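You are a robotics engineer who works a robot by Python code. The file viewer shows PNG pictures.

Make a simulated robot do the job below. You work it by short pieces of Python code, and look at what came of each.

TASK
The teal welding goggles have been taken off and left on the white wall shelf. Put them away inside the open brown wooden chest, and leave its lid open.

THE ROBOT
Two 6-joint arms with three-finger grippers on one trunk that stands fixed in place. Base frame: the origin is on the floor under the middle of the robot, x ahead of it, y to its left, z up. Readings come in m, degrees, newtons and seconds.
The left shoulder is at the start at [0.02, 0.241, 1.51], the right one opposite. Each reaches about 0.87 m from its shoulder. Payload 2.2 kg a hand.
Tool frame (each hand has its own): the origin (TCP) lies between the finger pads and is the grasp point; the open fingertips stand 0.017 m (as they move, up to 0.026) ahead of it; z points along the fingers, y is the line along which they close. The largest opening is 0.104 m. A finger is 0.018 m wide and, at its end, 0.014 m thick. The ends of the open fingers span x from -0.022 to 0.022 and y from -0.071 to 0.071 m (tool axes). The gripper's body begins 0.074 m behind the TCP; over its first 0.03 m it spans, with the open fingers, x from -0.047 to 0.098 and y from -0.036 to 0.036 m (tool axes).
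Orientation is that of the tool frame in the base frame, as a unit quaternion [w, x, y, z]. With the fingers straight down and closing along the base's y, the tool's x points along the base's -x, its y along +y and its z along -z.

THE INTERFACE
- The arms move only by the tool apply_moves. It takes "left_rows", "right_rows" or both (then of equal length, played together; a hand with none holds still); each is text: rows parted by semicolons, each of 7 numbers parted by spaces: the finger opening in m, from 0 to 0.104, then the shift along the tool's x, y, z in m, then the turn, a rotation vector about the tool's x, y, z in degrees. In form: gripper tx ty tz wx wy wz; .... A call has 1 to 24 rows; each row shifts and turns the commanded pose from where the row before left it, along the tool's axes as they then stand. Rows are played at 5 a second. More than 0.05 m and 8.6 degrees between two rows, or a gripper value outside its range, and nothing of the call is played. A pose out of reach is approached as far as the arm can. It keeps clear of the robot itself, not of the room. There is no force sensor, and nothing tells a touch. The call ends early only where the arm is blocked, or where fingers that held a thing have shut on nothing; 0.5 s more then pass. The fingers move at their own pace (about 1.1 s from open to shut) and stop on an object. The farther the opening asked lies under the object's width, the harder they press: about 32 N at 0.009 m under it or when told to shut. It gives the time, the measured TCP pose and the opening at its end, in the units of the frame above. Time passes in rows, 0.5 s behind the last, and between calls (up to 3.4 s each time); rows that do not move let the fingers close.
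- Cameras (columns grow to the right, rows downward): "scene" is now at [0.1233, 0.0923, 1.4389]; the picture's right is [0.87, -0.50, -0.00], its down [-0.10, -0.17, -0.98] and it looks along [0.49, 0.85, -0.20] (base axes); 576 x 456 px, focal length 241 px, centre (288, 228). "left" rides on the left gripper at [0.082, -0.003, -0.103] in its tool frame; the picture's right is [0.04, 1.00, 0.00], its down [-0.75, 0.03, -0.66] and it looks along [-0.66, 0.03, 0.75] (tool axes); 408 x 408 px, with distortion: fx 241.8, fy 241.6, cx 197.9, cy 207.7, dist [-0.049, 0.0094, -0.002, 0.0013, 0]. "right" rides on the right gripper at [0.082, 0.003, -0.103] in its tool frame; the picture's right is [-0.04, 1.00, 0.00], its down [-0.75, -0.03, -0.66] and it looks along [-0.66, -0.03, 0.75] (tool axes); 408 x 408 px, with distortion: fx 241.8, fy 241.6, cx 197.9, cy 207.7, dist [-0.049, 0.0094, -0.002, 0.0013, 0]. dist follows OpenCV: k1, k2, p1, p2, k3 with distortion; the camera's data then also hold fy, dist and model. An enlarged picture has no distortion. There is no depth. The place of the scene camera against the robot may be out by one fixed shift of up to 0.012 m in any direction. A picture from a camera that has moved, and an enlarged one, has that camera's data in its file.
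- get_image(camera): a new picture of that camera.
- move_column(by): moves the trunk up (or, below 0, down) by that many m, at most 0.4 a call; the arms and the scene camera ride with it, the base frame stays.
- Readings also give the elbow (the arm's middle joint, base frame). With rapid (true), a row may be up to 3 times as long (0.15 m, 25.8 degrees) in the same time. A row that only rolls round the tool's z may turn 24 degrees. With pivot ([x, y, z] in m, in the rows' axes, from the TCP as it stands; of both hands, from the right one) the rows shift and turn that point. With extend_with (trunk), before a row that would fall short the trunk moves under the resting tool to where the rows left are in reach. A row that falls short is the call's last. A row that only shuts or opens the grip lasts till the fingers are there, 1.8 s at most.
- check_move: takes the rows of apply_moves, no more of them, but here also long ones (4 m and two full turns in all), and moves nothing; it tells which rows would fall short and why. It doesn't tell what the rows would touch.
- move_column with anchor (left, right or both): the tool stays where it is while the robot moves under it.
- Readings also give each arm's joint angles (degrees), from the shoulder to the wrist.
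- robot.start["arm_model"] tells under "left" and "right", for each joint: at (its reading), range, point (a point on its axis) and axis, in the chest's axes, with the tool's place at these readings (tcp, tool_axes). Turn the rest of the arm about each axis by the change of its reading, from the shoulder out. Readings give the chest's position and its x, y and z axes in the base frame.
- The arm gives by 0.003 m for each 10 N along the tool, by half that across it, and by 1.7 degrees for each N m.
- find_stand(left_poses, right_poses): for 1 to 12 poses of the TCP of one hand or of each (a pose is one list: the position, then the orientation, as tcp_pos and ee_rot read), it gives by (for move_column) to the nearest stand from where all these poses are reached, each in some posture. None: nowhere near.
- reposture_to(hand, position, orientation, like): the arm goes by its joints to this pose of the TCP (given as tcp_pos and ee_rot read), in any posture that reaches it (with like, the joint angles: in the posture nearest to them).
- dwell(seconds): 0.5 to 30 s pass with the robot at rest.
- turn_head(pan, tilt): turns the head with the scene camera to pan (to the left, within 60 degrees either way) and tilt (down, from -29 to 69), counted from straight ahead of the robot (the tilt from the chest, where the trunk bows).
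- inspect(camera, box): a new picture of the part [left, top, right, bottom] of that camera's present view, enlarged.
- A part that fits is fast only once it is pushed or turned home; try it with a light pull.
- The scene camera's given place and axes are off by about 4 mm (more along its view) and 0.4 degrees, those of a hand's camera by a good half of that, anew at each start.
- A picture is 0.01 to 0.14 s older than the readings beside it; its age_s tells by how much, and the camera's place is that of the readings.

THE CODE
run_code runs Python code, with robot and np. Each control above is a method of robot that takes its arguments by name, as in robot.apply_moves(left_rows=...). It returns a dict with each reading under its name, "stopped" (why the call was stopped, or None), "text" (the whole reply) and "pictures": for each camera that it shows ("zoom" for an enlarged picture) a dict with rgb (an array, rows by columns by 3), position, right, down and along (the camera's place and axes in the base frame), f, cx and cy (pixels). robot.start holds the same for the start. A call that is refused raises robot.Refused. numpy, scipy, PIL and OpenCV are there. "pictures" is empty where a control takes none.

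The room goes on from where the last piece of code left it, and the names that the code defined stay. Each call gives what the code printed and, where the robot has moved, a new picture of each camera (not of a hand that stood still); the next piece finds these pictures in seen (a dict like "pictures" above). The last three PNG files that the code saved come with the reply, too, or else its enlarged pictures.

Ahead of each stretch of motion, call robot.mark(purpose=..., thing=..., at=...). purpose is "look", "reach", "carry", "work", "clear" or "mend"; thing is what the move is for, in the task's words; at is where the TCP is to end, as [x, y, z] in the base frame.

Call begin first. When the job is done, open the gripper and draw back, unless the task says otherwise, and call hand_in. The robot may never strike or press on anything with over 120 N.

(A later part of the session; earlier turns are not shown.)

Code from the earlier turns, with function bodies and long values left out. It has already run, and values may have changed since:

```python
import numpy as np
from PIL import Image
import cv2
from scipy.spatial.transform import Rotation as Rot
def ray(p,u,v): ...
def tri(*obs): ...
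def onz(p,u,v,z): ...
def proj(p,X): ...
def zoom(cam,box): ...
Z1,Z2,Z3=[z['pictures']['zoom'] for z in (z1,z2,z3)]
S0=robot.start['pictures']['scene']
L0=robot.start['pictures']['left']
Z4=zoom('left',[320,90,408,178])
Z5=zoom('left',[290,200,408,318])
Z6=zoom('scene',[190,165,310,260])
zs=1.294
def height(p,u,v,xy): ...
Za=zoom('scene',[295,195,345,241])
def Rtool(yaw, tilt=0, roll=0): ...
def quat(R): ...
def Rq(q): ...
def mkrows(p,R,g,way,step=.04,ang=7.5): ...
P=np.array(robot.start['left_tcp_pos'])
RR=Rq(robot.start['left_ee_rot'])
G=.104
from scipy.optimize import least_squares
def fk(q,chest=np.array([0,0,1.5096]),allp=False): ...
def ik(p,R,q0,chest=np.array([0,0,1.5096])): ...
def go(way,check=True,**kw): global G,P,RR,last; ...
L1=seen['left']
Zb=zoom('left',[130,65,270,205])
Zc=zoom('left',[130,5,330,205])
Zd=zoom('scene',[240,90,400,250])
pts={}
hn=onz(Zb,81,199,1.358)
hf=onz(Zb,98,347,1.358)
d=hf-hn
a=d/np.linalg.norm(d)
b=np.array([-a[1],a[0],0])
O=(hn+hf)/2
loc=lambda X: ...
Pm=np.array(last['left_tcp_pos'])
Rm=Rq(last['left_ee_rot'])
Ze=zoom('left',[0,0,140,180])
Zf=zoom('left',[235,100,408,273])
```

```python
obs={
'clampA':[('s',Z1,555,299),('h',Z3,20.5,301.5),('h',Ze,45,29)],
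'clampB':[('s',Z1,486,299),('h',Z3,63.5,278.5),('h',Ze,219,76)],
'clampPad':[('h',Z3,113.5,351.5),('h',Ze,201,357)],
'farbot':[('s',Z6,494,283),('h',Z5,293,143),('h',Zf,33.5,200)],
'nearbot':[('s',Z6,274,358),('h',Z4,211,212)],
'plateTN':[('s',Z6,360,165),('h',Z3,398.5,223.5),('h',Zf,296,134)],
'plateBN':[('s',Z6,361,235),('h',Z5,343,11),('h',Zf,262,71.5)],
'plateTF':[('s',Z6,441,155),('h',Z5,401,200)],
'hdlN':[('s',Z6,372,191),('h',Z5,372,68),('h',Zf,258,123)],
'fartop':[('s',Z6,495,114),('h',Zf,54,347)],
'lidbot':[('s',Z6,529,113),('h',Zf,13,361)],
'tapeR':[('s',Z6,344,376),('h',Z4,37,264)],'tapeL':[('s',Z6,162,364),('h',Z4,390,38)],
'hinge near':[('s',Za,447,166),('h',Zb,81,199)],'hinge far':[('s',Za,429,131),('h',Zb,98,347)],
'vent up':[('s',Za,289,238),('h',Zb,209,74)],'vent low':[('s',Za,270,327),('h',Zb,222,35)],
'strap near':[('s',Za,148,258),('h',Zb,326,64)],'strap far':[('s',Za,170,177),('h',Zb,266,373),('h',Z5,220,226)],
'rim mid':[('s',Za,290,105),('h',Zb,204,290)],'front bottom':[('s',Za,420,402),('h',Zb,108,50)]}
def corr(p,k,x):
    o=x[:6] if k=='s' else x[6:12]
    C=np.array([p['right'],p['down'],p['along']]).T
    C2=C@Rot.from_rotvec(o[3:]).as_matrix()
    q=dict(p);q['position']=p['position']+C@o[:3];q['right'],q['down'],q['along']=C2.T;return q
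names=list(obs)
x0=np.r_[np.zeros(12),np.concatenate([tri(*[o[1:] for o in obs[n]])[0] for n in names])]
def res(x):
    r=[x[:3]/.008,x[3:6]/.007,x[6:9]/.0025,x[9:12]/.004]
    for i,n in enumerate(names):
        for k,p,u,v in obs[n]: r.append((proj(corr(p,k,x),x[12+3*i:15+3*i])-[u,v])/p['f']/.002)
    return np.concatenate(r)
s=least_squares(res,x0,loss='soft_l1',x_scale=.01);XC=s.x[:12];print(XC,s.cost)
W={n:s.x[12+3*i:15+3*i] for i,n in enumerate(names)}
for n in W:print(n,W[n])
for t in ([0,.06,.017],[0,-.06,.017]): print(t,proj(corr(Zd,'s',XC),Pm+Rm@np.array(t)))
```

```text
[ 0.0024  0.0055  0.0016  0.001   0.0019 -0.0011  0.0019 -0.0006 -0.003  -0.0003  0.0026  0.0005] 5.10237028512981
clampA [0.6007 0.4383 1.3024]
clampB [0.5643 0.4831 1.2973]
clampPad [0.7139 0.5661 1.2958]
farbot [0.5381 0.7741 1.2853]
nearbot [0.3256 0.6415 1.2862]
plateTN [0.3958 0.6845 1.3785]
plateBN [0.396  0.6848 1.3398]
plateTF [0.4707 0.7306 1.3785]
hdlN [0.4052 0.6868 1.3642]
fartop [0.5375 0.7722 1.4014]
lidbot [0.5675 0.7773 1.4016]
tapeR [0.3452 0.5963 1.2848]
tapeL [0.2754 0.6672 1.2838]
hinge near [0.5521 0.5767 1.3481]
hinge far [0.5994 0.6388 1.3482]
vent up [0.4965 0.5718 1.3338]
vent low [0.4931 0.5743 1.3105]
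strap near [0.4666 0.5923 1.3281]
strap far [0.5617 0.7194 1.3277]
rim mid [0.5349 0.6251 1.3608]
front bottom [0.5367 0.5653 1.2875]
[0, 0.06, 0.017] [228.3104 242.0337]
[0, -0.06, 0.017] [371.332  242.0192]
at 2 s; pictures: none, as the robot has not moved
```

```python
from scipy.interpolate import splprep,splev
zs=1.286
cS=lambda p:corr(p,'s',XC);cH=lambda p:corr(p,'h',XC)
O=(W['hinge near']+W['hinge far'])/2;yg=52.8;a=np.array([np.cos(np.radians(yg)),np.sin(np.radians(yg)),0]);b=np.array([-a[1],a[0],0])
loc=lambda X:np.array([(X-O)@a,(X-O)@b,X[2]])
cs=np.array([(243,246),(225,248),(212,265),(207,295),(200,330),(180,352),(150,359),(115,355),(92,343),(93,330),(120,315),(160,301),(195,287),(212,265),(222,235),(235,207),(255,197)],float)
tck,_=splprep(cs.T,s=0);cs2=np.array(splev(np.linspace(0,1,400),tck)).T
strap=[]
for u,v in [(240,171),(256,150),(262,100),(285,50),(320,37),(352,60),(357,110),(320,190),(270,250),(228,305),(212,350),(200,378)]:
    e=[tri((cS(Z2),*c),(cH(Zc),u,v)) for c in cs2];er=np.array([k[1][0] for k in e])
    c=[i for i in range(1,399) if er[i]<=er[i-1] and er[i]<er[i+1] and er[i]<.003]
    print((u,v),[(i,loc(e[i][0]).round(3).tolist(),er[i]) for i in c])
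C_nr=W['nearbot'];C_fr=W['farbot'];C_nl=onz(cS(Z6),38,323,zs);print(C_nr,C_fr,C_nl,np.linalg.norm(C_fr-C_nr),np.linalg.norm(C_nl-C_nr))
cu=(C_fr-C_nr);cu[2]=0;cu/=np.linalg.norm(cu);cv=np.array([-cu[1],cu[0],0]);print(np.degrees(np.arctan2(cu[1],cu[0])))
cl=lambda X:np.array([(X-C_nr)@cu,(X-C_nr)@cv,X[2]])
print('nl',cl(C_nl))
for n,(u,v) in dict(outer=(54,347),o2=(400,128),inner=(400,149),farleft_in=(250,384),farleft=(260,388),lefttop=(400,338)).items(): print(n,cl(onz(cH(Zf),u,v,1.4015)))
print('lid',cl(W['lidbot']))
```

```text
(240, 171) [(10, [-0.079, 0.084, 1.328], np.float64(0.0)), (31, [-0.074, 0.089, 1.32], np.float64(0.0028)), (33, [-0.073, 0.089, 1.319], np.float64(0.0029)), (80, [-0.059, 0.094, 1.292], np.float64(0.002)), (86, [-0.057, 0.095, 1.288], np.float64(0.0021)), (89, [-0.056, 0.096, 1.286], np.float64(0.0022)), (91, [-0.055, 0.096, 1.285], np.float64(0.0023)), (94, [-0.054, 0.097, 1.283], np.float64(0.0025)), (387, [-0.09, 0.079, 1.349], np.float64(0.0))]
(256, 150) [(28, [-0.086, 0.09, 1.324], np.float64(0.0)), (30, [-0.086, 0.09, 1.323], np.float64(0.0001)), (32, [-0.085, 0.09, 1.322], np.float64(0.0002)), (35, [-0.084, 0.091, 1.32], np.float64(0.0003)), (55, [-0.079, 0.093, 1.309], np.float64(0.0)), (57, [-0.078, 0.094, 1.308], np.float64(0.0001)), (60, [-0.078, 0.094, 1.306], np.float64(0.0002)), (62, [-0.077, 0.094, 1.305], np.float64(0.0003)), (64, [-0.076, 0.094, 1.304], np.float64(0.0004)), (66, [-0.076, 0.094, 1.303], np.float64(0.0005)), (69, [-0.075, 0.095, 1.301], np.float64(0.0006)), (72, [-0.074, 0.095, 1.3], np.float64(0.0007)), (76, [-0.073, 0.096, 1.297], np.float64(0.0008)), (100, [-0.066, 0.1, 1.284], np.float64(0.0)), (339, [-0.088, 0.089, 1.328], np.float64(0.0)), (353, [-0.092, 0.087, 1.335], np.float64(0.0001)), (361, [-0.094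, 0.086, 1.339], np.float64(0.0002)), (365, [-0.095, 0.085, 1.341], np.float64(0.0003)), (367, [-0.095, 0.085, 1.342], np.float64(0.0004)), (369, [-0.096, 0.084, 1.343], np.float64(0.0005)), (371, [-0.096, 0.084, 1.344], np.float64(0.0006)), (373, [-0.097, 0.084, 1.345], np.float64(0.0007)), (376, [-0.098, 0.083, 1.346], np.float64(0.0009))]
(262, 100) [(19, [-0.109, 0.085, 1.332], np.float64(0.0)), (28, [-0.108, 0.087, 1.328], np.float64(0.0009)), (31, [-0.107, 0.088, 1.326], np.float64(0.0011)), (34, [-0.106, 0.088, 1.325], np.float64(0.0012)), (85, [-0.096, 0.094, 1.298], np.float64(0.0002)), (89, [-0.095, 0.094, 1.296], np.float64(0.0003)), (91, [-0.094, 0.095, 1.295], np.float64(0.0004)), (93, [-0.094, 0.095, 1.294], np.float64(0.0005)), (96, [-0.093, 0.096, 1.292], np.float64(0.0007)), (375, [-0.116, 0.081, 1.349], np.float64(0.0)), (378, [-0.117, 0.081, 1.35], np.float64(0.0002))]
(285, 50) [(44, [-0.124, 0.09, 1.324], np.float64(0.001)), (48, [-0.123, 0.091, 1.322], np.float64(0.0011)), (51, [-0.123, 0.091, 1.32], np.float64(0.0012)), (53, [-0.122, 0.091, 1.32], np.float64(0.0013)), (55, [-0.122, 0.091, 1.318], np.float64(0.0014)), (57, [-0.122, 0.092, 1.318], np.float64(0.0015)), (60, [-0.121, 0.092, 1.316], np.float64(0.0016)), (62, [-0.121, 0.092, 1.315], np.float64(0.0017)), (64, [-0.12, 0.092, 1.314], np.float64(0.0018)), (66, [-0.12, 0.092, 1.313], np.float64(0.0019)), (69, [-0.12, 0.093, 1.311], np.float64(0.002)), (72, [-0.119, 0.093, 1.31], np.float64(0.0021)), (76, [-0.119, 0.093, 1.308], np.float64(0.0022)), (113, [-0.113, 0.1, 1.291], np.float64(0.0)), (311, [-0.123, 0.092, 1.322], np.float64(0.0)), (317, [-0.124, 0.091, 1.325], np.float64(0.0005)), (320, [-0.124, 0.09, 1.326], np.float64(0.0007)), (323, [-0.125, 0.09, 1.327], np.float64(0.0009)), (326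, [-0.125, 0.089, 1.329], np.float64(0.001)), (328, [-0.126, 0.089, 1.33], np.float64(0.0011)), (332, [-0.126, 0.088, 1.332], np.float64(0.0012)), (340, [-0.127, 0.087, 1.335], np.float64(0.0013)), (360, [-0.131, 0.084, 1.345], np.float64(0.0014)), (365, [-0.131, 0.084, 1.347], np.float64(0.0015)), (368, [-0.132, 0.083, 1.348], np.float64(0.0016)), (370, [-0.132, 0.083, 1.349], np.float64(0.0017)), (372, [-0.132, 0.083, 1.35], np.float64(0.0018)), (374, [-0.133, 0.082, 1.351], np.float64(0.0019)), (377, [-0.133, 0.082, 1.352], np.float64(0.0021))]
(320, 37) [(146, [-0.117, 0.115, 1.287], np.float64(0.0001)), (275, [-0.125, 0.106, 1.314], np.float64(0.0))]
(352, 60) [(179, [-0.109, 0.132, 1.287], np.float64(0.0001)), (235, [-0.115, 0.125, 1.305], np.float64(0.0))]
(357, 110) [(204, [-0.091, 0.142, 1.291], np.float64(0.0)), (209, [-0.092, 0.14, 1.294], np.float64(0.0)), (211, [-0.092, 0.14, 1.295], np.float64(0.0001))]
(320, 190) [(187, [-0.038, 0.147, 1.271], np.float64(0.0001)), (203, [-0.042, 0.147, 1.278], np.float64(0.0028)), (226, [-0.049, 0.139, 1.289], np.float64(0.0))]
(270, 250) [(153, [0.018, 0.135, 1.253], np.float64(0.0001)), (268, [-0.008, 0.123, 1.288], np.float64(0.0001))]
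(228, 305) [(43, [0.033, 0.103, 1.294], np.float64(0.0013)), (46, [0.035, 0.103, 1.292], np.float64(0.0014)), (48, [0.037, 0.104, 1.29], np.float64(0.0015)), (50, [0.038, 0.104, 1.289], np.float64(0.0016)), (52, [0.039, 0.104, 1.287], np.float64(0.0017)), (54, [0.041, 0.104, 1.286], np.float64(0.0018)), (56, [0.042, 0.105, 1.284], np.float64(0.0019)), (59, [0.044, 0.105, 1.282], np.float64(0.0021)), (61, [0.045, 0.105, 1.281], np.float64(0.0022)), (64, [0.047, 0.106, 1.278], np.float64(0.0024)), (66, [0.049, 0.106, 1.277], np.float64(0.0025)), (69, [0.051, 0.107, 1.275], np.float64(0.0027)), (72, [0.053, 0.107, 1.272], np.float64(0.0028)), (74, [0.054, 0.108, 1.271], np.float64(0.0029)), (113, [0.082, 0.119, 1.242], np.float64(0.0)), (311, [0.037, 0.105, 1.29], np.float64(0.0001)), (322, [0.03, 0.102, 1.297], np.float64(0.0011)), (325, [0.028, 0.101, 1.3], np.float64(0.0013)), (327, [0.027, 0.101, 1.301], np.float64(0.0014)), (329, [0.026, 0.1, 1.302], np.float64(0.0015)), (333, [0.023, 0.099, 1.305], np.float64(0.0016)), (339, [0.019, 0.098, 1.309], np.float64(0.0017)), (359, [0.007, 0.094, 1.322], np.float64(0.0018)), (364, [0.004, 0.093, 1.326], np.float64(0.0019)), (367, [0.002, 0.092, 1.328], np.float64(0.002)), (369, [0.001, 0.092, 1.329], np.float64(0.0021)), (371, [-0.0, 0.092, 1.33], np.float64(0.0022)), (374, [-0.002, 0.091, 1.332], np.float64(0.0024))]
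(212, 350) [(25, [0.078, 0.101, 1.296], np.float64(0.0)), (32, [0.084, 0.103, 1.29], np.float64(0.0006)), (34, [0.086, 0.103, 1.289], np.float64(0.0007)), (37, [0.089, 0.104, 1.286], np.float64(0.0008)), (61, [0.111, 0.108, 1.266], np.float64(0.0)), (63, [0.113, 0.109, 1.265], np.float64(0.0001)), (65, [0.115, 0.109, 1.263], np.float64(0.0002)), (67, [0.117, 0.109, 1.261], np.float64(0.0003)), (69, [0.119, 0.11, 1.259], np.float64(0.0004)), (71, [0.121, 0.11, 1.258], np.float64(0.0005)), (73, [0.123, 0.111, 1.256], np.float64(0.0006)), (77, [0.126, 0.111, 1.252], np.float64(0.0007)), (97, [0.147, 0.117, 1.234], np.float64(0.0)), (362, [0.056, 0.095, 1.316], np.float64(0.0)), (365, [0.053, 0.094, 1.318], np.float64(0.0001)), (367, [0.052, 0.094, 1.319], np.float64(0.0002)), (369, [0.05, 0.093, 1.321], np.float64(0.0003)), (372, [0.048, 0.093, 1.323], np.float64(0.0005))]
(200, 378) [(12, [0.114, 0.097, 1.294], np.float64(0.0)), (84, [0.194, 0.115, 1.231], np.float64(0.0022)), (87, [0.198, 0.116, 1.228], np.float64(0.0023)), (89, [0.201, 0.117, 1.226], np.float64(0.0024)), (385, [0.077, 0.089, 1.324], np.float64(0.0001))]
[0.3256 0.6415 1.2862] [0.5381 0.7741 1.2853] [0.2361 0.7894 1.286 ] 0.2504259346472318 0.17286773184023363
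31.958735343727444
nl [0.0023 0.1729 1.286 ]
outer [ 0.2488 -0.0014  1.4015]
o2 [0.0549 0.0002 1.4015]
inner [0.061  0.0106 1.4015]
farleft_in [0.2442 0.1572 1.4015]
farleft [0.2469 0.1702 1.4015]
lefttop [0.1562 0.172  1.4015]
lid [ 0.2771 -0.0128  1.4016]
at 2 s; pictures: none, as the robot has not moved
```

```python
Rg=Rtool(52.8,15,7);Gp=O+.020*b;Gp[2]=1.349
print(Gp,Gp-.06*Rg[:,2])
robot.mark(purpose='reach',thing='teal welding goggles',at=Gp.tolist())
go([(Gp-.06*Rg[:,2],Rg,.082,3),(Gp,Rg,.082,3)])
Zg=zoom('scene',[280,170,360,245]);Zh=zoom('left',[80,80,330,330])
```

```text
[0.5598 0.6198 1.349 ] [0.5561 0.6032 1.4065]
time: 3.9
left_tcp_pos: [0.5579, 0.619, 1.3495]
left_ee_rot: [0.091, -0.435, 0.889, 0.112]
left_opening: 0.082
left_joint angles: [-54.3, 144.7, 0.0, 54.7, -37.5, 58.6, -141.7]
left_elbow: [0.2644, 0.4383, 1.6485]
right_tcp_pos: [0.5156, -0.2401, 1.117]
right_ee_rot: [-0.001, 0.0, 1.0, 0.0]
right_opening: 0.104
right_joint angles: [29.2, 0.0, 0.0, 85.4, 0.0, -114.6, 0.0]
right_elbow: [0.2132, -0.2387, 1.2255]
left joints allow a turn about the tool's z of: [30.0, -310.0]
trunk travel left (down, up): [-0.702, 0.04]
chest position: [0.0012, 0.0012, 1.5093]
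chest axes: [[1.0, 0.0, -0.001], [0.0, 1.0, -0.0003], [0.001, 0.0003, 1.0]]
head pan, tilt: [60.2, 11.6]
stopped None err [-0.0019 -0.0008  0.0005] [ 0.0359 -0.168   0.2463]
at 4 s; pictures: scene, left, 040_zoom.png, 041_zoom.png
```

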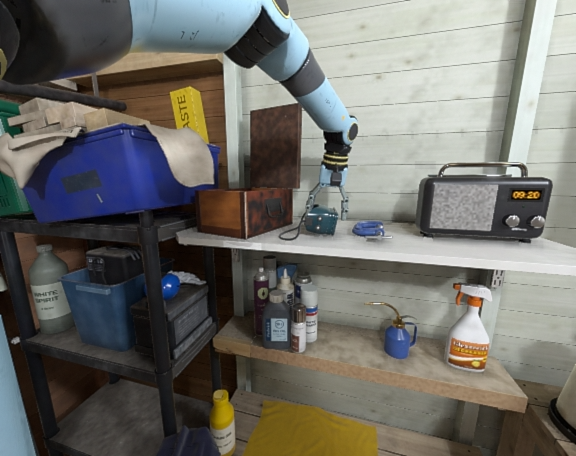

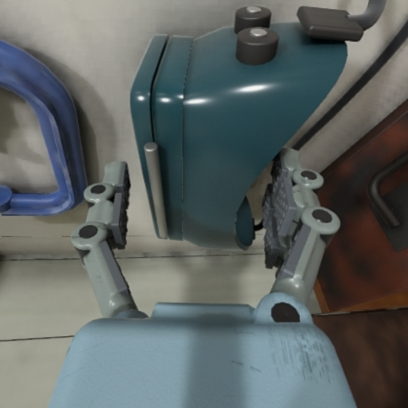

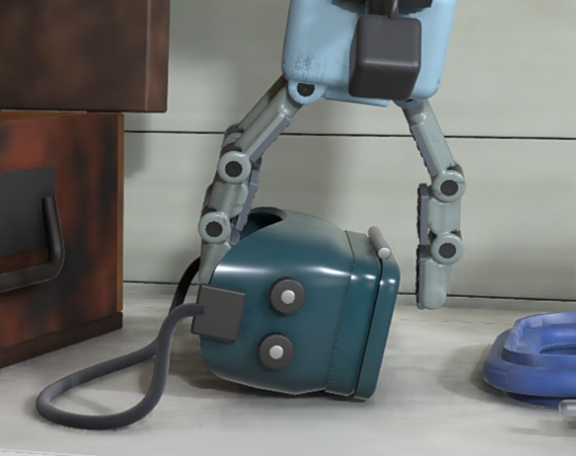

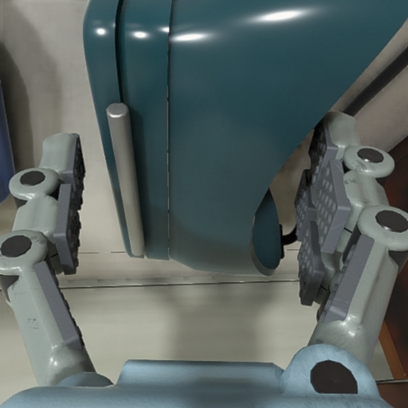

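```python
go([(P,RR,.036,1)],check=False)
Zg=zoom('scene',[280,170,360,245])
```

```text
time: 5.4
left_tcp_pos: [0.5593, 0.6188, 1.3504]
left_ee_rot: [0.091, -0.435, 0.889, 0.112]
left_opening: 0.0562
left_joint angles: [-54.5, 144.9, 0.0, 54.1, -37.1, 59.2, -142.0]
left_elbow: [0.2671, 0.4371, 1.6474]
right_tcp_pos: [0.5154, -0.2404, 1.117]
right_ee_rot: [-0.001, 0.0, 1.0, 0.0]
right_opening: 0.104
right_joint angles: [29.2, 0.0, 0.0, 85.4, 0.0, -114.6, 0.0]
right_elbow: [0.2132, -0.2387, 1.2255]
left joints allow a turn about the tool's z of: [30.0, -310.0]
trunk travel left (down, up): [-0.702, 0.04]
chest position: [0.001, 0.0008, 1.5093]
chest axes: [[1.0, 0.0, -0.0009], [0.0, 1.0, -0.0001], [0.0009, 0.0001, 1.0]]
head pan, tilt: [60.2, 11.6]
stopped None err [-0.0005 -0.001   0.0014] [ 0.0359 -0.168   0.2463]
at 5 s; pictures: scene, left, 044_zoom.png
```

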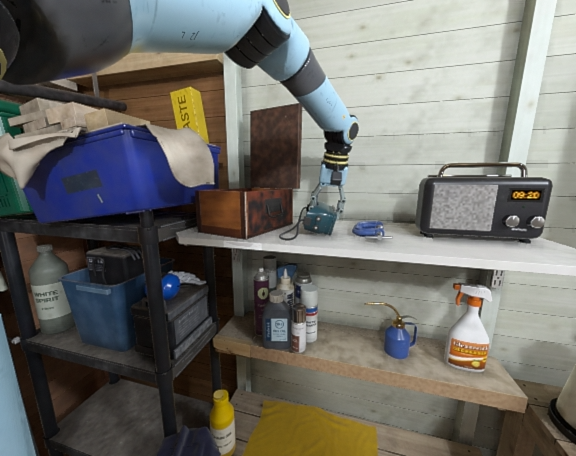

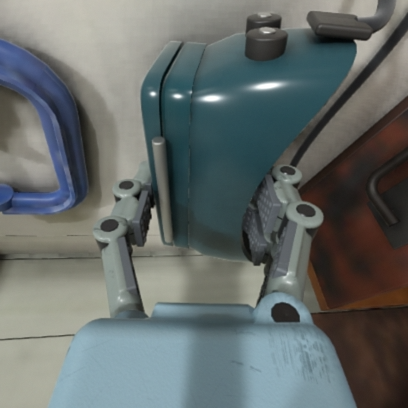

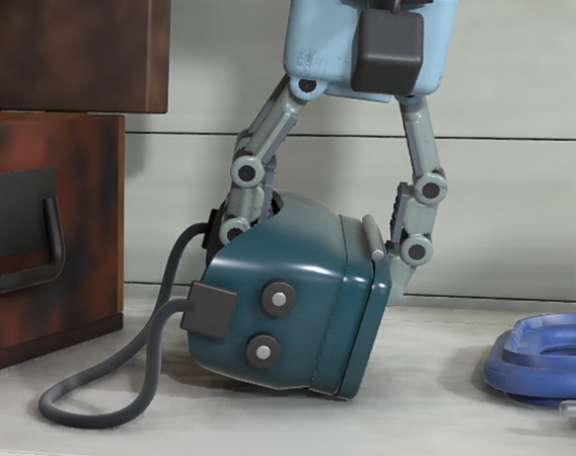

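```python
cw=lambda u,v,z:np.r_[(C_nr+u*cu+v*cv)[:2],z]
print(cl(P))
q=np.array(last['left_joint angles'])
plan=[(cw(.18,-.142,1.40),Rtool(52.8,16,5)),(cw(.13,-.125,1.575),Rtool(48,20,2)),(cw(.12,.055,1.575),Rtool(42,22,2)),(cw(.12,.058,1.50),Rtool(36,19,2)),(cw(.12,.06,1.44),Rtool(34,16,2)),(cw(.12,.06,1.365),Rtool(34,15,2))]
for p,R in plan:
    q,e=ik(p,R,q);print(p,q.round(0),round(e,4),fk(q,allp=True)[2][3])
robot.mark(purpose='carry',thing='teal welding goggles',at=plan[1][0].tolist())
go([(*plan[0],.036,3),(*plan[1],.036,7)])
Zi=zoom('scene',[220,70,400,250])
```

```text
[ 0.1872 -0.1424  1.349 ]
[0.5535 0.6163 1.4   ] [ -48.  144.    0.   56.  -39.   62. -142.] 0.0 [0.2454 0.4416 1.6756]
[0.5021 0.6043 1.575 ] [ -24.  144.    0.   62.  -45.   74. -146.] 0.0 [0.1582 0.4432 1.752 ]
[0.3983 0.7517 1.575 ] [ -11.  125.    0.   54.  -62.   79. -167.] 0.0 [0.086  0.5219 1.698 ]
[0.3967 0.7542 1.5   ] [  -9.  117.    0.   61.  -67.   76. -170.] 0.0 [0.0737 0.5466 1.6595]
[0.3957 0.7559 1.44  ] [ -12.  113.    0.   63.  -69.   74. -171.] 0.0 [0.0759 0.5578 1.6329]
[0.3957 0.7559 1.365 ] [ -15.  107.    0.   66.  -74.   69. -168.] 0.0 [0.0748 0.5694 1.5981]
time: 8.6
left_tcp_pos: [0.5002, 0.6038, 1.5754]
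left_ee_rot: [0.15, -0.398, 0.901, 0.086]
left_opening: 0.0559
left_joint angles: [-22.8, 143.8, 0.0, 63.0, -45.6, 73.8, -146.1]
left_elbow: [0.1567, 0.4443, 1.7535]
right_tcp_pos: [0.5155, -0.2401, 1.117]
right_ee_rot: [-0.001, 0.0, 1.0, 0.0]
right_opening: 0.104
right_joint angles: [29.2, 0.0, 0.0, 85.4, 0.0, -114.6, 0.0]
right_elbow: [0.2132, -0.2387, 1.2255]
left joints allow a turn about the tool's z of: [20.0, -310.0]
trunk travel left (down, up): [-0.702, 0.04]
chest position: [0.0012, 0.0012, 1.5093]
chest axes: [[1.0, 0.0, -0.001], [0.0, 1.0, -0.0003], [0.001, 0.0003, 1.0]]
head pan, tilt: [60.2, 11.6]
stopped None err [-0.0019 -0.0005  0.0004] [-0.1139  0.1541  0.0277]
at 9 s; pictures: scene, left, 048_zoom.png
```

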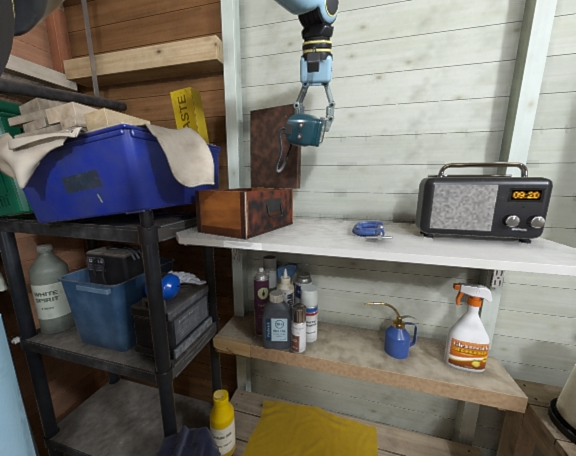

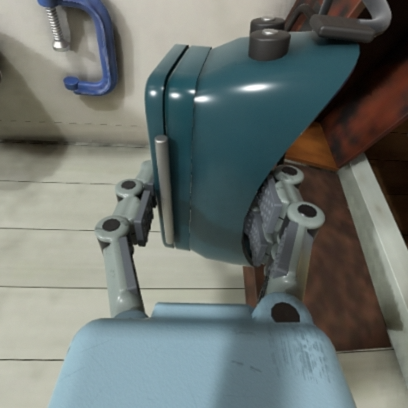

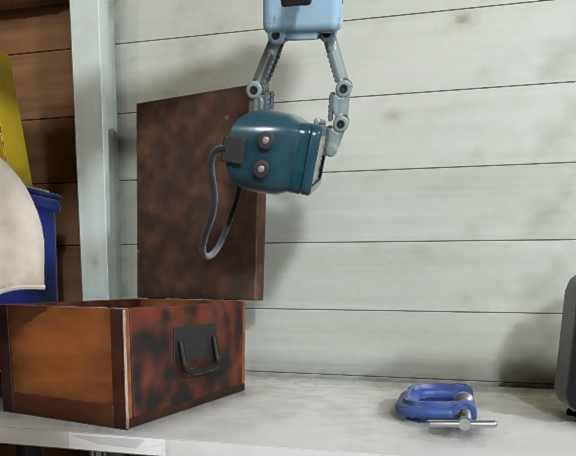

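```python
L2=seen['left'];S2=seen['scene'];Pm=np.array(last['left_tcp_pos']);Rm=Rq(last['left_ee_rot'])
Zj=zoom('scene',[255,100,355,180]);Zk=zoom('left',[230,0,408,178])
```

```text
at 9 s; pictures: 050_zoom.png, 051_zoom.png
```

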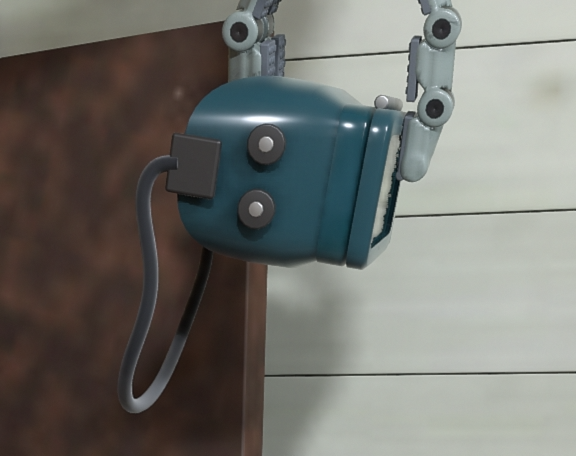

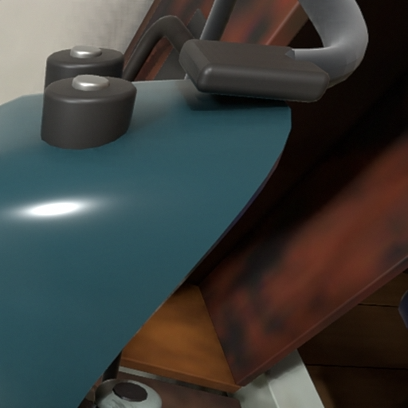

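```python
ob=[('hinge near',cH(L2),161,139),('hinge far',cH(L2),169,243),('vent up',cH(Zk),90,80),('vent low',cH(Zk),86,49),('strap near',cH(Zk),293,58),('front bottom',cH(L2),177,45),
('hinge near',cS(Zj),381,102),('vent up',cS(Zj),266,144),('vent low',cS(Zj),256,209),('strap near',cS(Zj),175,163),('front bottom',cS(Zj),360,267)]
def r2(x):
    R=Rot.from_rotvec(x[3:]).as_matrix()
    return np.concatenate([(proj(p,R@(W[n]-O)+x[:3])-[u,v])/p['f'] for n,p,u,v in ob])
s=least_squares(r2,np.r_[Pm,0,0,0]);print(s.x,s.fun)
Rgo=Rot.from_rotvec(s.x[3:]).as_matrix()
hull={'fbN':(-.055,.002,1.287),'fbF':(.055,.002,1.287),'ftN':(-.06,-.007,1.34),'ftF':(.06,-.007,1.34),'ventN':(-.078,.043,1.334),'ventNl':(-.078,.046,1.31),'ventF':(.078,.043,1.334),'ventFl':(.078,.046,1.31),'bN':(-.08,.08,1.328),'bF':(.08,.08,1.328),'sN':(-.092,.09,1.324),'sF':(.092,.09,1.324),'botN':(-.055,.035,1.287),'botF':(.055,.035,1.287),'botrN':(-.065,.065,1.296),'botrF':(.065,.065,1.296)}
HT={n:Rm.T@(Rgo@(A*a+B*b+[0,0,Z-O[2]])+s.x[:3]-Pm) for n,(A,B,Z) in hull.items()}
for n in HT:print(n,HT[n],cl(Pm+Rm@HT[n]))
o,d=ray(cS(Zj),135,407)
for t in (.56,.58,.6,.62,.65): X=o+t*d;print('strap low',cl(X),Rm.T@(X-Pm),proj(cH(L2),X))
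print('far-left top corner',cl(onz(cH(Zk),240,392,1.4015)),'floor corner',[cl(onz(cH(Zk),197,277,z)) for z in (1.295,1.31,1.33)])
for p,R in plan[2:]:
    H=np.array([cl(p+R@h) for h in HT.values()]);print(cl(p),H.min(0),H.max(0),'cam',cl(p+R@[.11,0,-.095]),'body',cl(p+R@[.098,0,-.074]))
```

```text
[ 0.5125  0.5922  1.5789  0.1628 -0.1378 -0.0846] [-0.0015  0.0004  0.0033 -0.0072  0.002  -0.0076 -0.0027 -0.0055  0.003   0.009  -0.0019  0.0104  0.0023 -0.0019  0.0018  0.0004  0.0023  0.0002  0.0013
  0.0012  0.004  -0.0029]
fbN [ 0.0616 -0.0174  0.0494] [ 0.0927 -0.1502  1.5075]
fbF [-0.0474 -0.0167  0.064 ] [ 0.1961 -0.1206  1.5307]
ftN [ 0.0595 -0.0245 -0.0041] [ 0.0797 -0.1632  1.5582]
ftF [-0.0595 -0.0237  0.0118] [ 0.1924 -0.1309  1.5836]
ventN [0.0787 0.0252 0.0013] [ 0.0502 -0.1197  1.5484]
ventNl [0.0819 0.0273 0.0252] [ 0.0543 -0.1154  1.525 ]
ventF [-0.076   0.0261  0.0219] [ 0.1968 -0.0777  1.5814]
ventFl [-0.0728  0.0282  0.0458] [ 0.2009 -0.0734  1.558 ]
bN [0.0818 0.0619 0.0083] [ 0.0394 -0.0843  1.5421]
bF [-0.0767  0.0629  0.0295] [ 0.1897 -0.0412  1.5759]
sN [0.0944 0.0717 0.0111] [ 0.0262 -0.0777  1.5356]
sF [-0.088   0.0728  0.0354] [ 0.1991 -0.0281  1.5745]
botN [0.062  0.0155 0.0506] [ 0.0836 -0.1185  1.5074]
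botF [-0.0471  0.0162  0.0652] [ 0.187  -0.0889  1.5307]
botrN [0.071  0.0458 0.0415] [ 0.0642 -0.0929  1.514 ]
botrF [-0.0578  0.0466  0.0586] [ 0.1863 -0.0579  1.5415]
strap low [ 0.0225 -0.0777  1.4496] [0.1269 0.0696 0.0908] [338.9389 -93.0861]
strap low [ 0.0397 -0.0676  1.4502] [0.1085 0.0746 0.0969] [329.7156 -41.9627]
strap low [ 0.057  -0.0574  1.4507] [0.0902 0.0796 0.1031] [322.7318  -1.9104]
strap low [ 0.0742 -0.0473  1.4513] [0.0718 0.0845 0.1093] [317.0815  30.7489]
strap low [ 0.1001 -0.0322  1.4522] [0.0443 0.092  0.1186] [310.2501  70.0016]
far-left top corner [0.2497 0.1709 1.4015] floor corner [array([0.2364, 0.153 , 1.295 ]), array([0.2271, 0.1396, 1.31  ]), array([0.2147, 0.1217, 1.33  ])]
[0.12  0.055 1.575] [0.0251 0.0217 1.5054] [0.2007 0.1432 1.5855] cam [-0.0152  0.0294  1.6218] body [0.0034 0.0332 1.6069]
[0.12  0.058 1.5  ] [0.0294 0.0301 1.4326] [0.2094 0.1374 1.5074] cam [-0.0145  0.0466  1.554 ] body [0.0036 0.0484 1.538 ]
[0.12 0.06 1.44] [0.0298 0.0339 1.3749] [0.2117 0.1364 1.4442] cam [-0.0118  0.0532  1.501 ] body [0.0055 0.0544 1.4841]
[0.12  0.06  1.365] [0.0292 0.0339 1.3007] [0.2115 0.1365 1.3682] cam [-0.0107  0.0531  1.4283] body [0.0063 0.0543 1.4111]
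at 9 s; pictures: none, as the robot has not moved
```

```python
q=np.array(last['left_joint angles'])
plan=[(cw(.128,.056,1.555),Rtool(41,21,2)),(cw(.128,.058,1.49),Rtool(38,17,2)),(cw(.124,.06,1.44),Rtool(37,14,2)),(cw(.124,.06,1.36),Rtool(36,12,2))]
for p,R in plan:
    q,e=ik(p,R,q);H=np.array([cl(p+R@h) for h in HT.values()]);print(p,q.round(0),round(e,4),H.min(0),H.max(0))
robot.mark(purpose='carry',thing='teal welding goggles',at=plan[0][0].tolist())
go([(*plan[0],.036,8)])
Zi=zoom('scene',[170,80,330,240]);Zl=zoom('left',[100,0,408,308])
```

```text
[0.4046 0.7568 1.555 ] [ -14.  124.    0.   53.  -60.   78. -169.] 0.0 [0.0334 0.0235 1.4861] [0.2102 0.1428 1.5645]
[0.4035 0.7585 1.49  ] [ -16.  120.    0.   56.  -62.   76. -171.] 0.0 [0.0338 0.028  1.4241] [0.2143 0.1406 1.4953]
[0.3991 0.7581 1.44  ] [ -18.  116.    0.   59.  -63.   74. -171.] 0.0 [0.029  0.0308 1.3765] [0.2112 0.1412 1.4421]
[0.3991 0.7581 1.36  ] [ -25.  112.    0.   61.  -63.   67. -170.] 0.0 [0.0291 0.0317 1.2982] [0.212  0.1397 1.36  ]
time: 11.5
left_tcp_pos: [0.4038, 0.7571, 1.5561]
left_ee_rot: [0.166, -0.341, 0.922, 0.08]
left_opening: 0.0559
left_joint angles: [-12.7, 124.0, 0.0, 53.5, -60.7, 78.0, -169.1]
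left_elbow: [0.0919, 0.5275, 1.6887]
right_tcp_pos: [0.5154, -0.2401, 1.117]
right_ee_rot: [-0.001, 0.0, 1.0, 0.0]
right_opening: 0.104
right_joint angles: [29.2, 0.0, 0.0, 85.4, -0.1, -114.6, 0.0]
right_elbow: [0.2132, -0.2387, 1.2255]
left joints allow a turn about the tool's z of: [0.0, -340.0]
trunk travel left (down, up): [-0.702, 0.04]
chest position: [0.0011, 0.0011, 1.5093]
chest axes: [[1.0, 0.0, -0.0009], [0.0, 1.0, -0.0003], [0.0009, 0.0003, 1.0]]
head pan, tilt: [60.2, 11.6]
stopped None err [-0.0008  0.0003  0.0011] [ 0.0702 -0.1335 -0.0445]
at 12 s; pictures: scene, left, 054_zoom.png, 055_zoom.png
```

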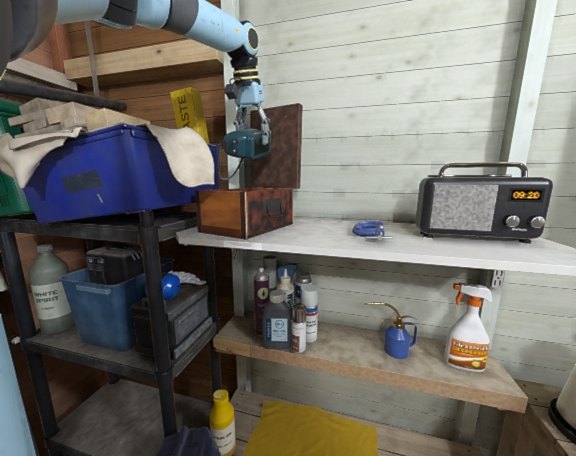

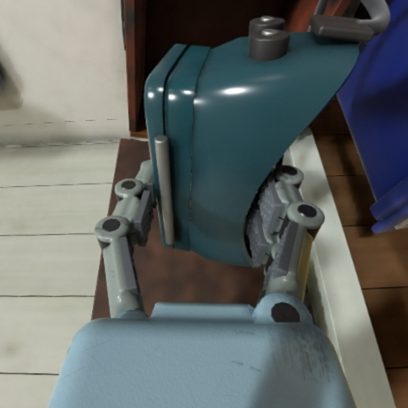

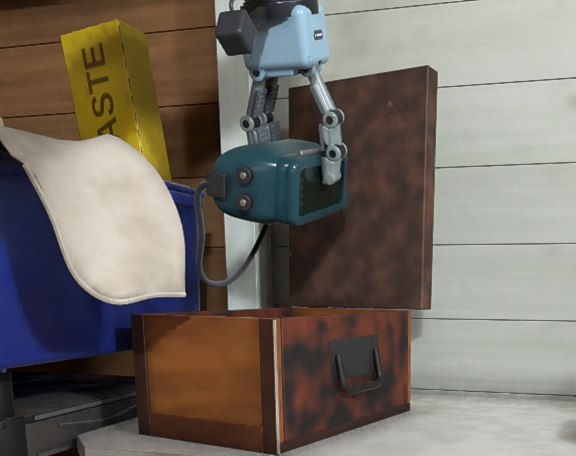

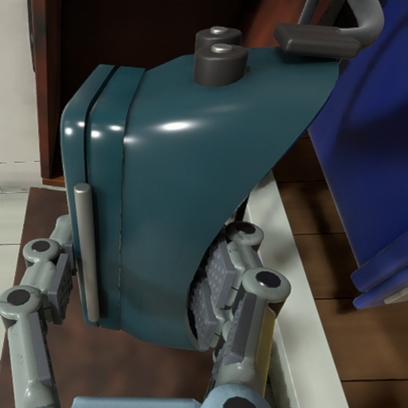

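```python
L3=seen['left'];P3=np.array(last['left_tcp_pos']);R3=Rq(last['left_ee_rot'])
def moved(p,Pa,Ra,Pb,Rb):
    D=Rb@Ra.T;q=dict(p);q['position']=Pb+D@(p['position']-Pa)
    for k in('right','down','along'):q[k]=D@p[k]
    return q
Zj2=moved(cS(Zj),Pm,Rm,P3,R3)
for n,A,B in (('low',(135,407),(216,284)),('bend',(144,190),(199,196)),('mid',(151,275),(201,235)),('mid2',(127,370),(200,268)),('far',(207,250),(266,226)),('buckle',(175,163),(210,185)),('vent',(266,144),(243,176))):
    X,e=tri((Zj2,*A),(cS(Zi),*B));print(n,cl(X),e)
print('rim right',cl(onz(cH(Zl),40,177,1.4015)),cl(onz(cH(Zl),47,10,1.4015)),'rim left',cl(onz(cH(Zl),345,65,1.4015)))
print('far strand',[cl(onz(cH(Zl),308,10,z)) for z in (1.44,1.46,1.48)])
im=(np.clip((Zl['rgb']/255.)**.5,0,1)*255).astype('uint8');Image.fromarray(im).resize((816,816)).save('a.png')
```

```text
low [0.0843 0.1391 1.4308] [0.0003, 0.0003]
bend [0.0443 0.118  1.5118] [0.0005, 0.0005]
mid [0.0372 0.1118 1.4772] [0.0018, 0.0018]
mid2 [0.0528 0.1294 1.4451] [0.0008, 0.0008]
far [0.1542 0.1304 1.4995] [0.0075, 0.0075]
buckle [0.0462 0.1056 1.5212] [0.0007, 0.0007]
vent [0.0509 0.0698 1.527 ] [0.0003, 0.0003]
rim right [ 0.2417 -0.0037  1.4015] [0.1066 0.0076 1.4015] rim left [0.0996 0.2068 1.4015]
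far strand [array([0.0663, 0.138 , 1.44  ]), array([0.0606, 0.1267, 1.46  ]), array([0.0548, 0.1154, 1.48  ])]
at 12 s; pictures: a.png
```

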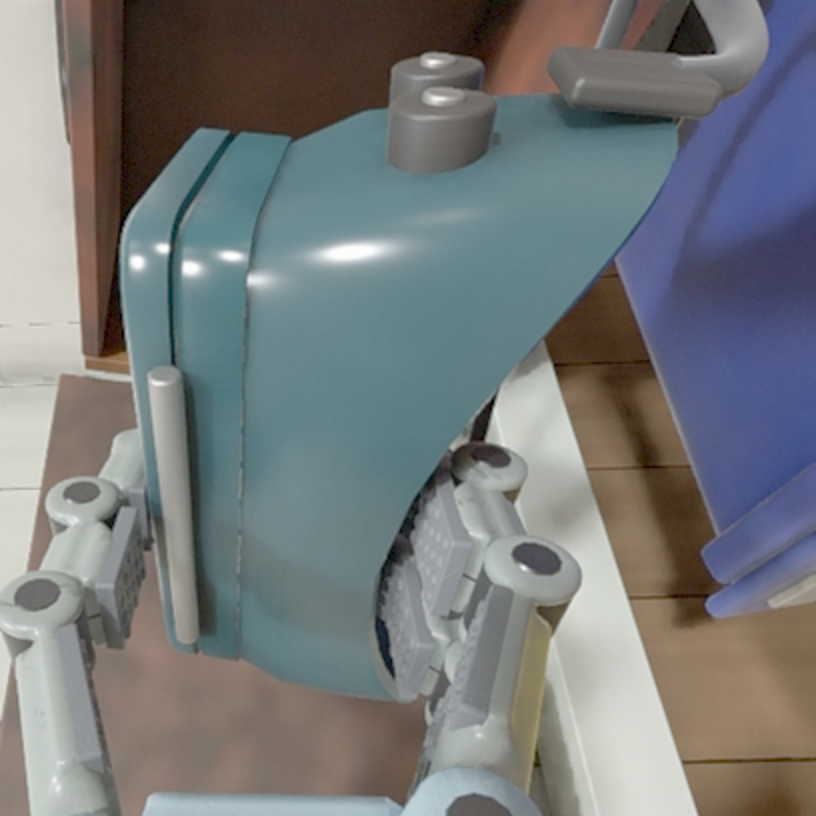

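```python
X,e=tri((cS(Zi),194,189),(cH(Zl),353,303));print('bin far corner',X,e,cl(X))
for z in (X[2],X[2]+.02): print('bin near corner',onz(cS(S0),125,125,z),'cloth',onz(cS(S0),150,124,z),onz(cS(S0),192,129,z))
o1,d1=ray(cS(S0),170,400);o2,d2=ray(cH(L0),370,55)
t=np.linalg.solve(np.array([d1[:2],-d2[:2]]).T,(o2-o1)[:2]);print('post',o1+t[0]*d1)
q=np.array(last['left_joint angles'])
plan=[(cw(.127,.060,1.495),Rtool(39,18,2)),(cw(.122,.074,1.435),Rtool(38,15,1.5)),(cw(.122,.076,1.39),Rtool(37,14,1)),(cw(.122,.076,1.362),Rtool(36.5,13.5,1))]
for p,R in plan:
    q,e=ik(p,R,q);H=np.array([cl(p+R@h) for h in HT.values()]);J=fk(q,allp=True)[2];print(p,q.round(1),round(e,4),H.min(0),H.max(0),J[3],J[5])
print(robot.check_move(left_rows=mkrows(P,RR,G,[(*k,.036,3) for k in plan]))['text'])
```

```text
bin far corner [0.3514 0.9531 1.5392] [0.0072, 0.0072] [0.1868 0.2507 1.5392]
bin near corner [0.0989 0.7041 1.5392] cloth [0.1425 0.6682 1.5392] [0.2223 0.6781 1.5392]
bin near corner [0.0939 0.8197 1.5592] cloth [0.1457 0.777  1.5592] [0.2405 0.7887 1.5592]
post [ 0.1263 -0.0153  1.5324]
[0.4016 0.7596 1.495 ] [ -14.   119.     0.    57.3  -63.5   75.6 -169. ] 0.0 [0.0324 0.0291 1.4283] [0.212  0.144  1.5013] [0.0892 0.541  1.6644] [0.3551 0.7129 1.6967]
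[0.39   0.7689 1.435 ] [ -15.   113.3    0.    58.8  -66.6   74.1 -170. ] 0.0 [0.0266 0.0438 1.3705] [0.2079 0.1566 1.4384] [0.084  0.5562 1.6332] [0.35   0.7308 1.6399]
[0.3889 0.7706 1.39  ] [ -17.4  110.     0.    60.   -67.5   70.8 -170.5] 0.0 [0.0271 0.0466 1.3262] [0.2092 0.157  1.3925] [0.0837 0.5634 1.6131] [0.3501 0.7368 1.5959]
[0.3889 0.7706 1.362 ] [ -20.   108.7    0.    60.7  -67.4   68.1 -170.8] 0.0 [0.0274 0.0471 1.2986] [0.2098 0.1562 1.364 ] [0.0858 0.566  1.603 ] [0.3512 0.7382 1.5683]
every row is in reach
at 13 s; pictures: scene
```

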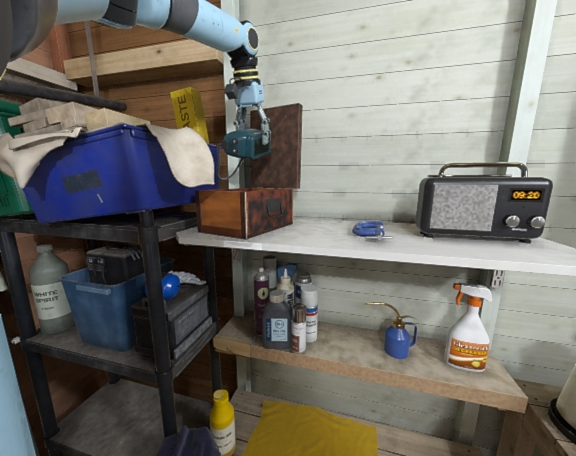

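```python
Zm=zoom('scene',[0,20,240,240]);Zn=zoom('scene',[40,60,170,170])
for X in ([.086,.566,1.603],[.086,.62,1.58],[.22,.652,1.585]): print(proj(cS(Zm),X))
for z in (1.56,1.58,1.6,1.62): print(onz(cS(S0),127,107,z),onz(cS(S0),0,85,z))
```

```text
[209.2208  80.6115]
[224.4483 141.292 ]
[395.8177 171.3092]
[0.1081 0.6441 1.56  ] [-0.0372  0.6081  1.56  ]
[0.1053 0.7312 1.58  ] [-0.0629  0.6895  1.58  ]
[0.1025 0.8184 1.6   ] [-0.0885  0.771   1.6   ]
[0.0997 0.9055 1.62  ] [-0.1142  0.8525  1.62  ]
at 13 s; pictures: 059_zoom.png, 060_zoom.png
```

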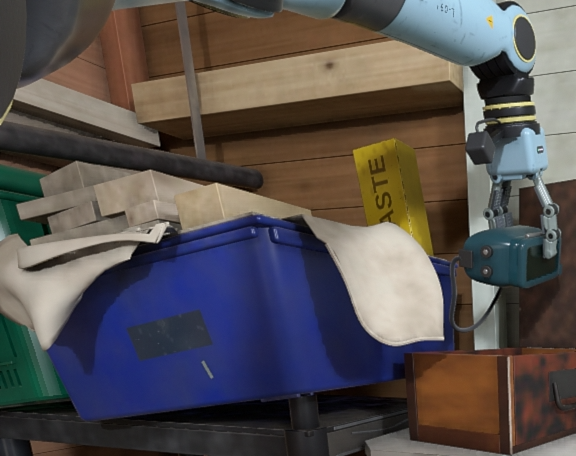

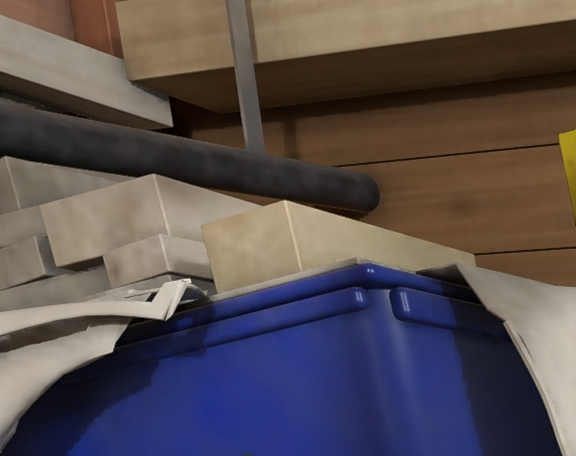

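```python
plan[-1]=(cw(.122,.076,1.360),plan[-1][1])
robot.mark(purpose='carry',thing='teal welding goggles',at=plan[-1][0].tolist())
go([(*plan[0],.036,3),(*plan[1],.036,4),(*plan[2],.036,4),(*plan[3],.036,4)])
Zi=zoom('scene',[170,100,330,250]);L4=robot.get_image(camera='left')['pictures']['left']
im=(np.clip((L4['rgb']/255.)**.55,0,1)*255).astype('uint8');Image.fromarray(im).resize((816,816)).save('a.png');Image.fromarray(Zi['rgb']).save('b.png')
```

```text
time: 16.2
left_tcp_pos: [0.3877, 0.7715, 1.3613]
left_ee_rot: [0.109, -0.313, 0.942, 0.046]
left_opening: 0.0559
left_joint angles: [-18.2, 107.7, 0.0, 61.6, -69.4, 68.8, -169.8]
left_elbow: [0.0842, 0.5683, 1.5983]
right_tcp_pos: [0.5151, -0.2399, 1.1172]
right_ee_rot: [-0.001, 0.0, 1.0, 0.0]
right_opening: 0.104
right_joint angles: [29.2, 0.0, 0.0, 85.4, 0.0, -114.6, 0.0]
right_elbow: [0.2132, -0.2387, 1.2255]
left joints allow a turn about the tool's z of: [0.0, -340.0]
trunk travel left (down, up): [-0.702, 0.04]
chest position: [0.0011, 0.0012, 1.5097]
chest axes: [[1.0, 0.0, -0.0006], [0.0, 1.0, -0.0005], [0.0006, 0.0005, 1.0]]
head pan, tilt: [60.2, 11.6]
stopped None err [-0.0012  0.0009  0.0013] [ 0.0773 -0.0088  0.385 ]
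at 16 s; pictures: scene, left, a.png, b.png
```

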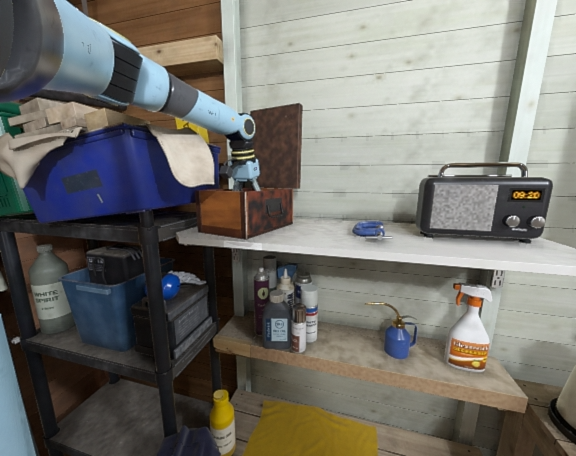

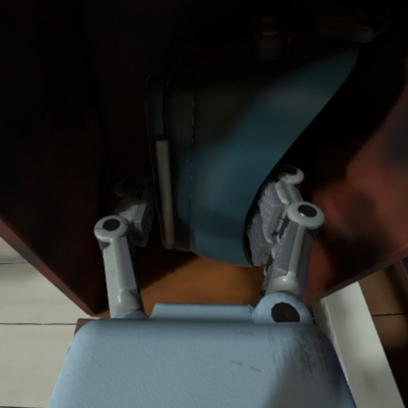

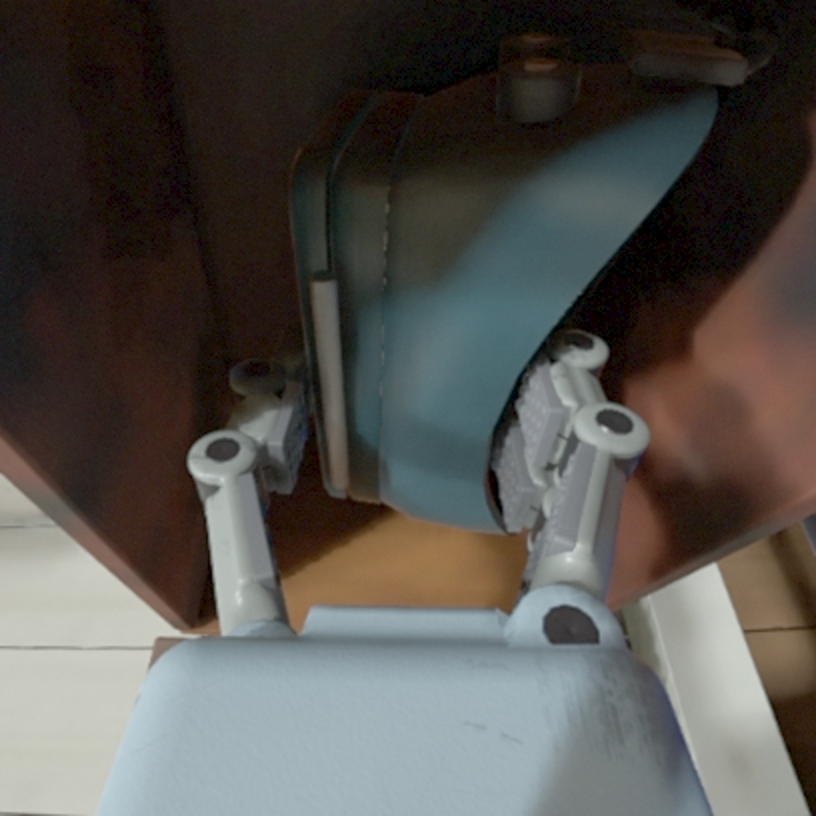

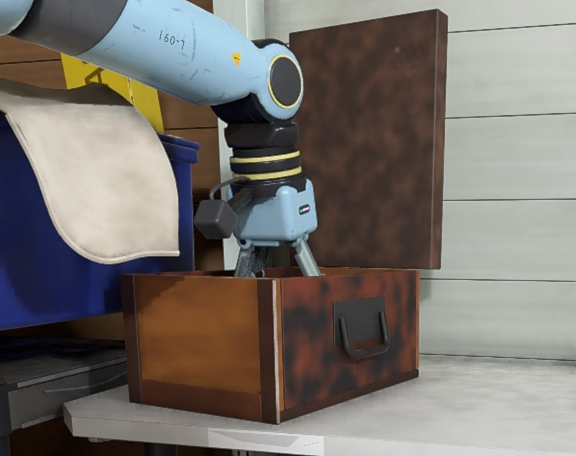

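```python
ims=[robot.get_image(camera='left')['pictures']['left']['rgb'].astype(float) for i in range(4)]
im=(np.clip((np.mean(ims,0)/120.)**.55,0,1)*255).astype('uint8');im=cv2.resize(im,(1020,1020),interpolation=cv2.INTER_CUBIC)
for z,c in ((1.288,(255,0,0)),(1.298,(0,255,0)),(1.4015,(0,255,255))):
    for u in np.arange(.02,.245,.02):
        for v in (.011,.16):
            x,y=proj(cH(L4),cw(u,v,z))*2.5
            if 0<x<1020 and 0<y<1020: cv2.circle(im,(int(x),int(y)),2,c,-1)
Image.fromarray(im).save('a.png')
```

```text
at 16 s; pictures: a.png
```

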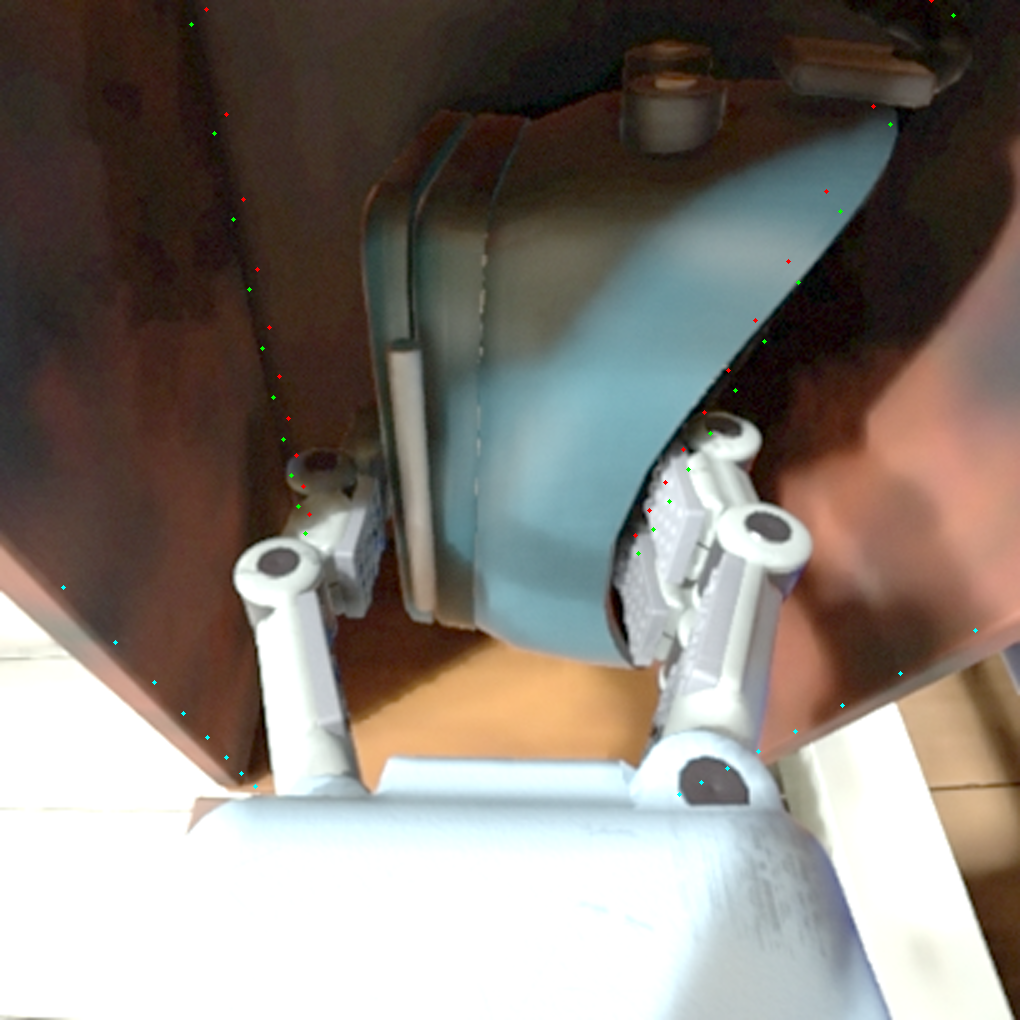

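```python
pe=cw(.122,.076,1.3545)
robot.mark(purpose='carry',thing='teal welding goggles',at=pe.tolist())
go([(pe,RR,.036,1)])
La=robot.get_image(camera='left')['pictures']['left']
robot.mark(purpose='clear',thing='teal welding goggles',at=pe.tolist())
go([(pe,RR,.080,1)],check=False)
Lb=robot.get_image(camera='left')['pictures']['left']
br=lambda p:cv2.resize((np.clip((p['rgb']/160.)**.55,0,1)*255).astype('uint8'),(816,816),interpolation=cv2.INTER_CUBIC)
Image.fromarray(br(La)).save('a.png');Image.fromarray(br(Lb)).save('b.png')
```

```text
time: 16.7
left_tcp_pos: [0.3873, 0.7718, 1.3581]
left_ee_rot: [0.109, -0.312, 0.943, 0.044]
left_opening: 0.0559
left_joint angles: [-19.1, 107.8, 0.0, 61.2, -68.6, 68.4, -170.2]
left_elbow: [0.0822, 0.5683, 1.6005]
right_tcp_pos: [0.5149, -0.2412, 1.1177]
right_ee_rot: [-0.001, 0.0, 1.0, 0.0]
right_opening: 0.104
right_joint angles: [29.2, 0.0, 0.0, 85.4, -0.1, -114.5, 0.0]
right_elbow: [0.2132, -0.2387, 1.2255]
left joints allow a turn about the tool's z of: [0.0, -340.0]
trunk travel left (down, up): [-0.702, 0.04]
chest position: [-0.0008, -0.0002, 1.511]
chest axes: [[1.0, 0.0001, -0.0005], [-0.0001, 1.0, 0.0], [0.0005, 0.0, 1.0]]
head pan, tilt: [60.2, 11.6]
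stopped None err [-0.0016  0.0012  0.0036] [-0.1316 -0.0622  0.2162]
time: 17.5
left_tcp_pos: [0.3872, 0.7709, 1.3575]
left_ee_rot: [0.108, -0.311, 0.943, 0.044]
left_opening: 0.0804
left_joint angles: [-19.5, 107.9, 0.0, 61.2, -68.5, 68.1, -170.2]
left_elbow: [0.0852, 0.5684, 1.599]
right_tcp_pos: [0.5149, -0.2411, 1.1177]
right_ee_rot: [-0.001, 0.0, 1.0, 0.0]
right_opening: 0.104
right_joint angles: [29.2, 0.0, 0.0, 85.4, 0.0, -114.6, 0.0]
right_elbow: [0.2132, -0.2387, 1.2255]
left joints allow a turn about the tool's z of: [0.0, -340.0]
trunk travel left (down, up): [-0.702, 0.04]
chest position: [-0.0006, 0.0001, 1.5109]
chest axes: [[1.0, 0.0, -0.0006], [0.0, 1.0, -0.0002], [0.0006, 0.0002, 1.0]]
head pan, tilt: [60.2, 11.6]
stopped None err [-0.0017  0.0003  0.003 ] [-0.1547  0.0511  0.1134]
at 18 s; pictures: scene, left, a.png, b.png
```

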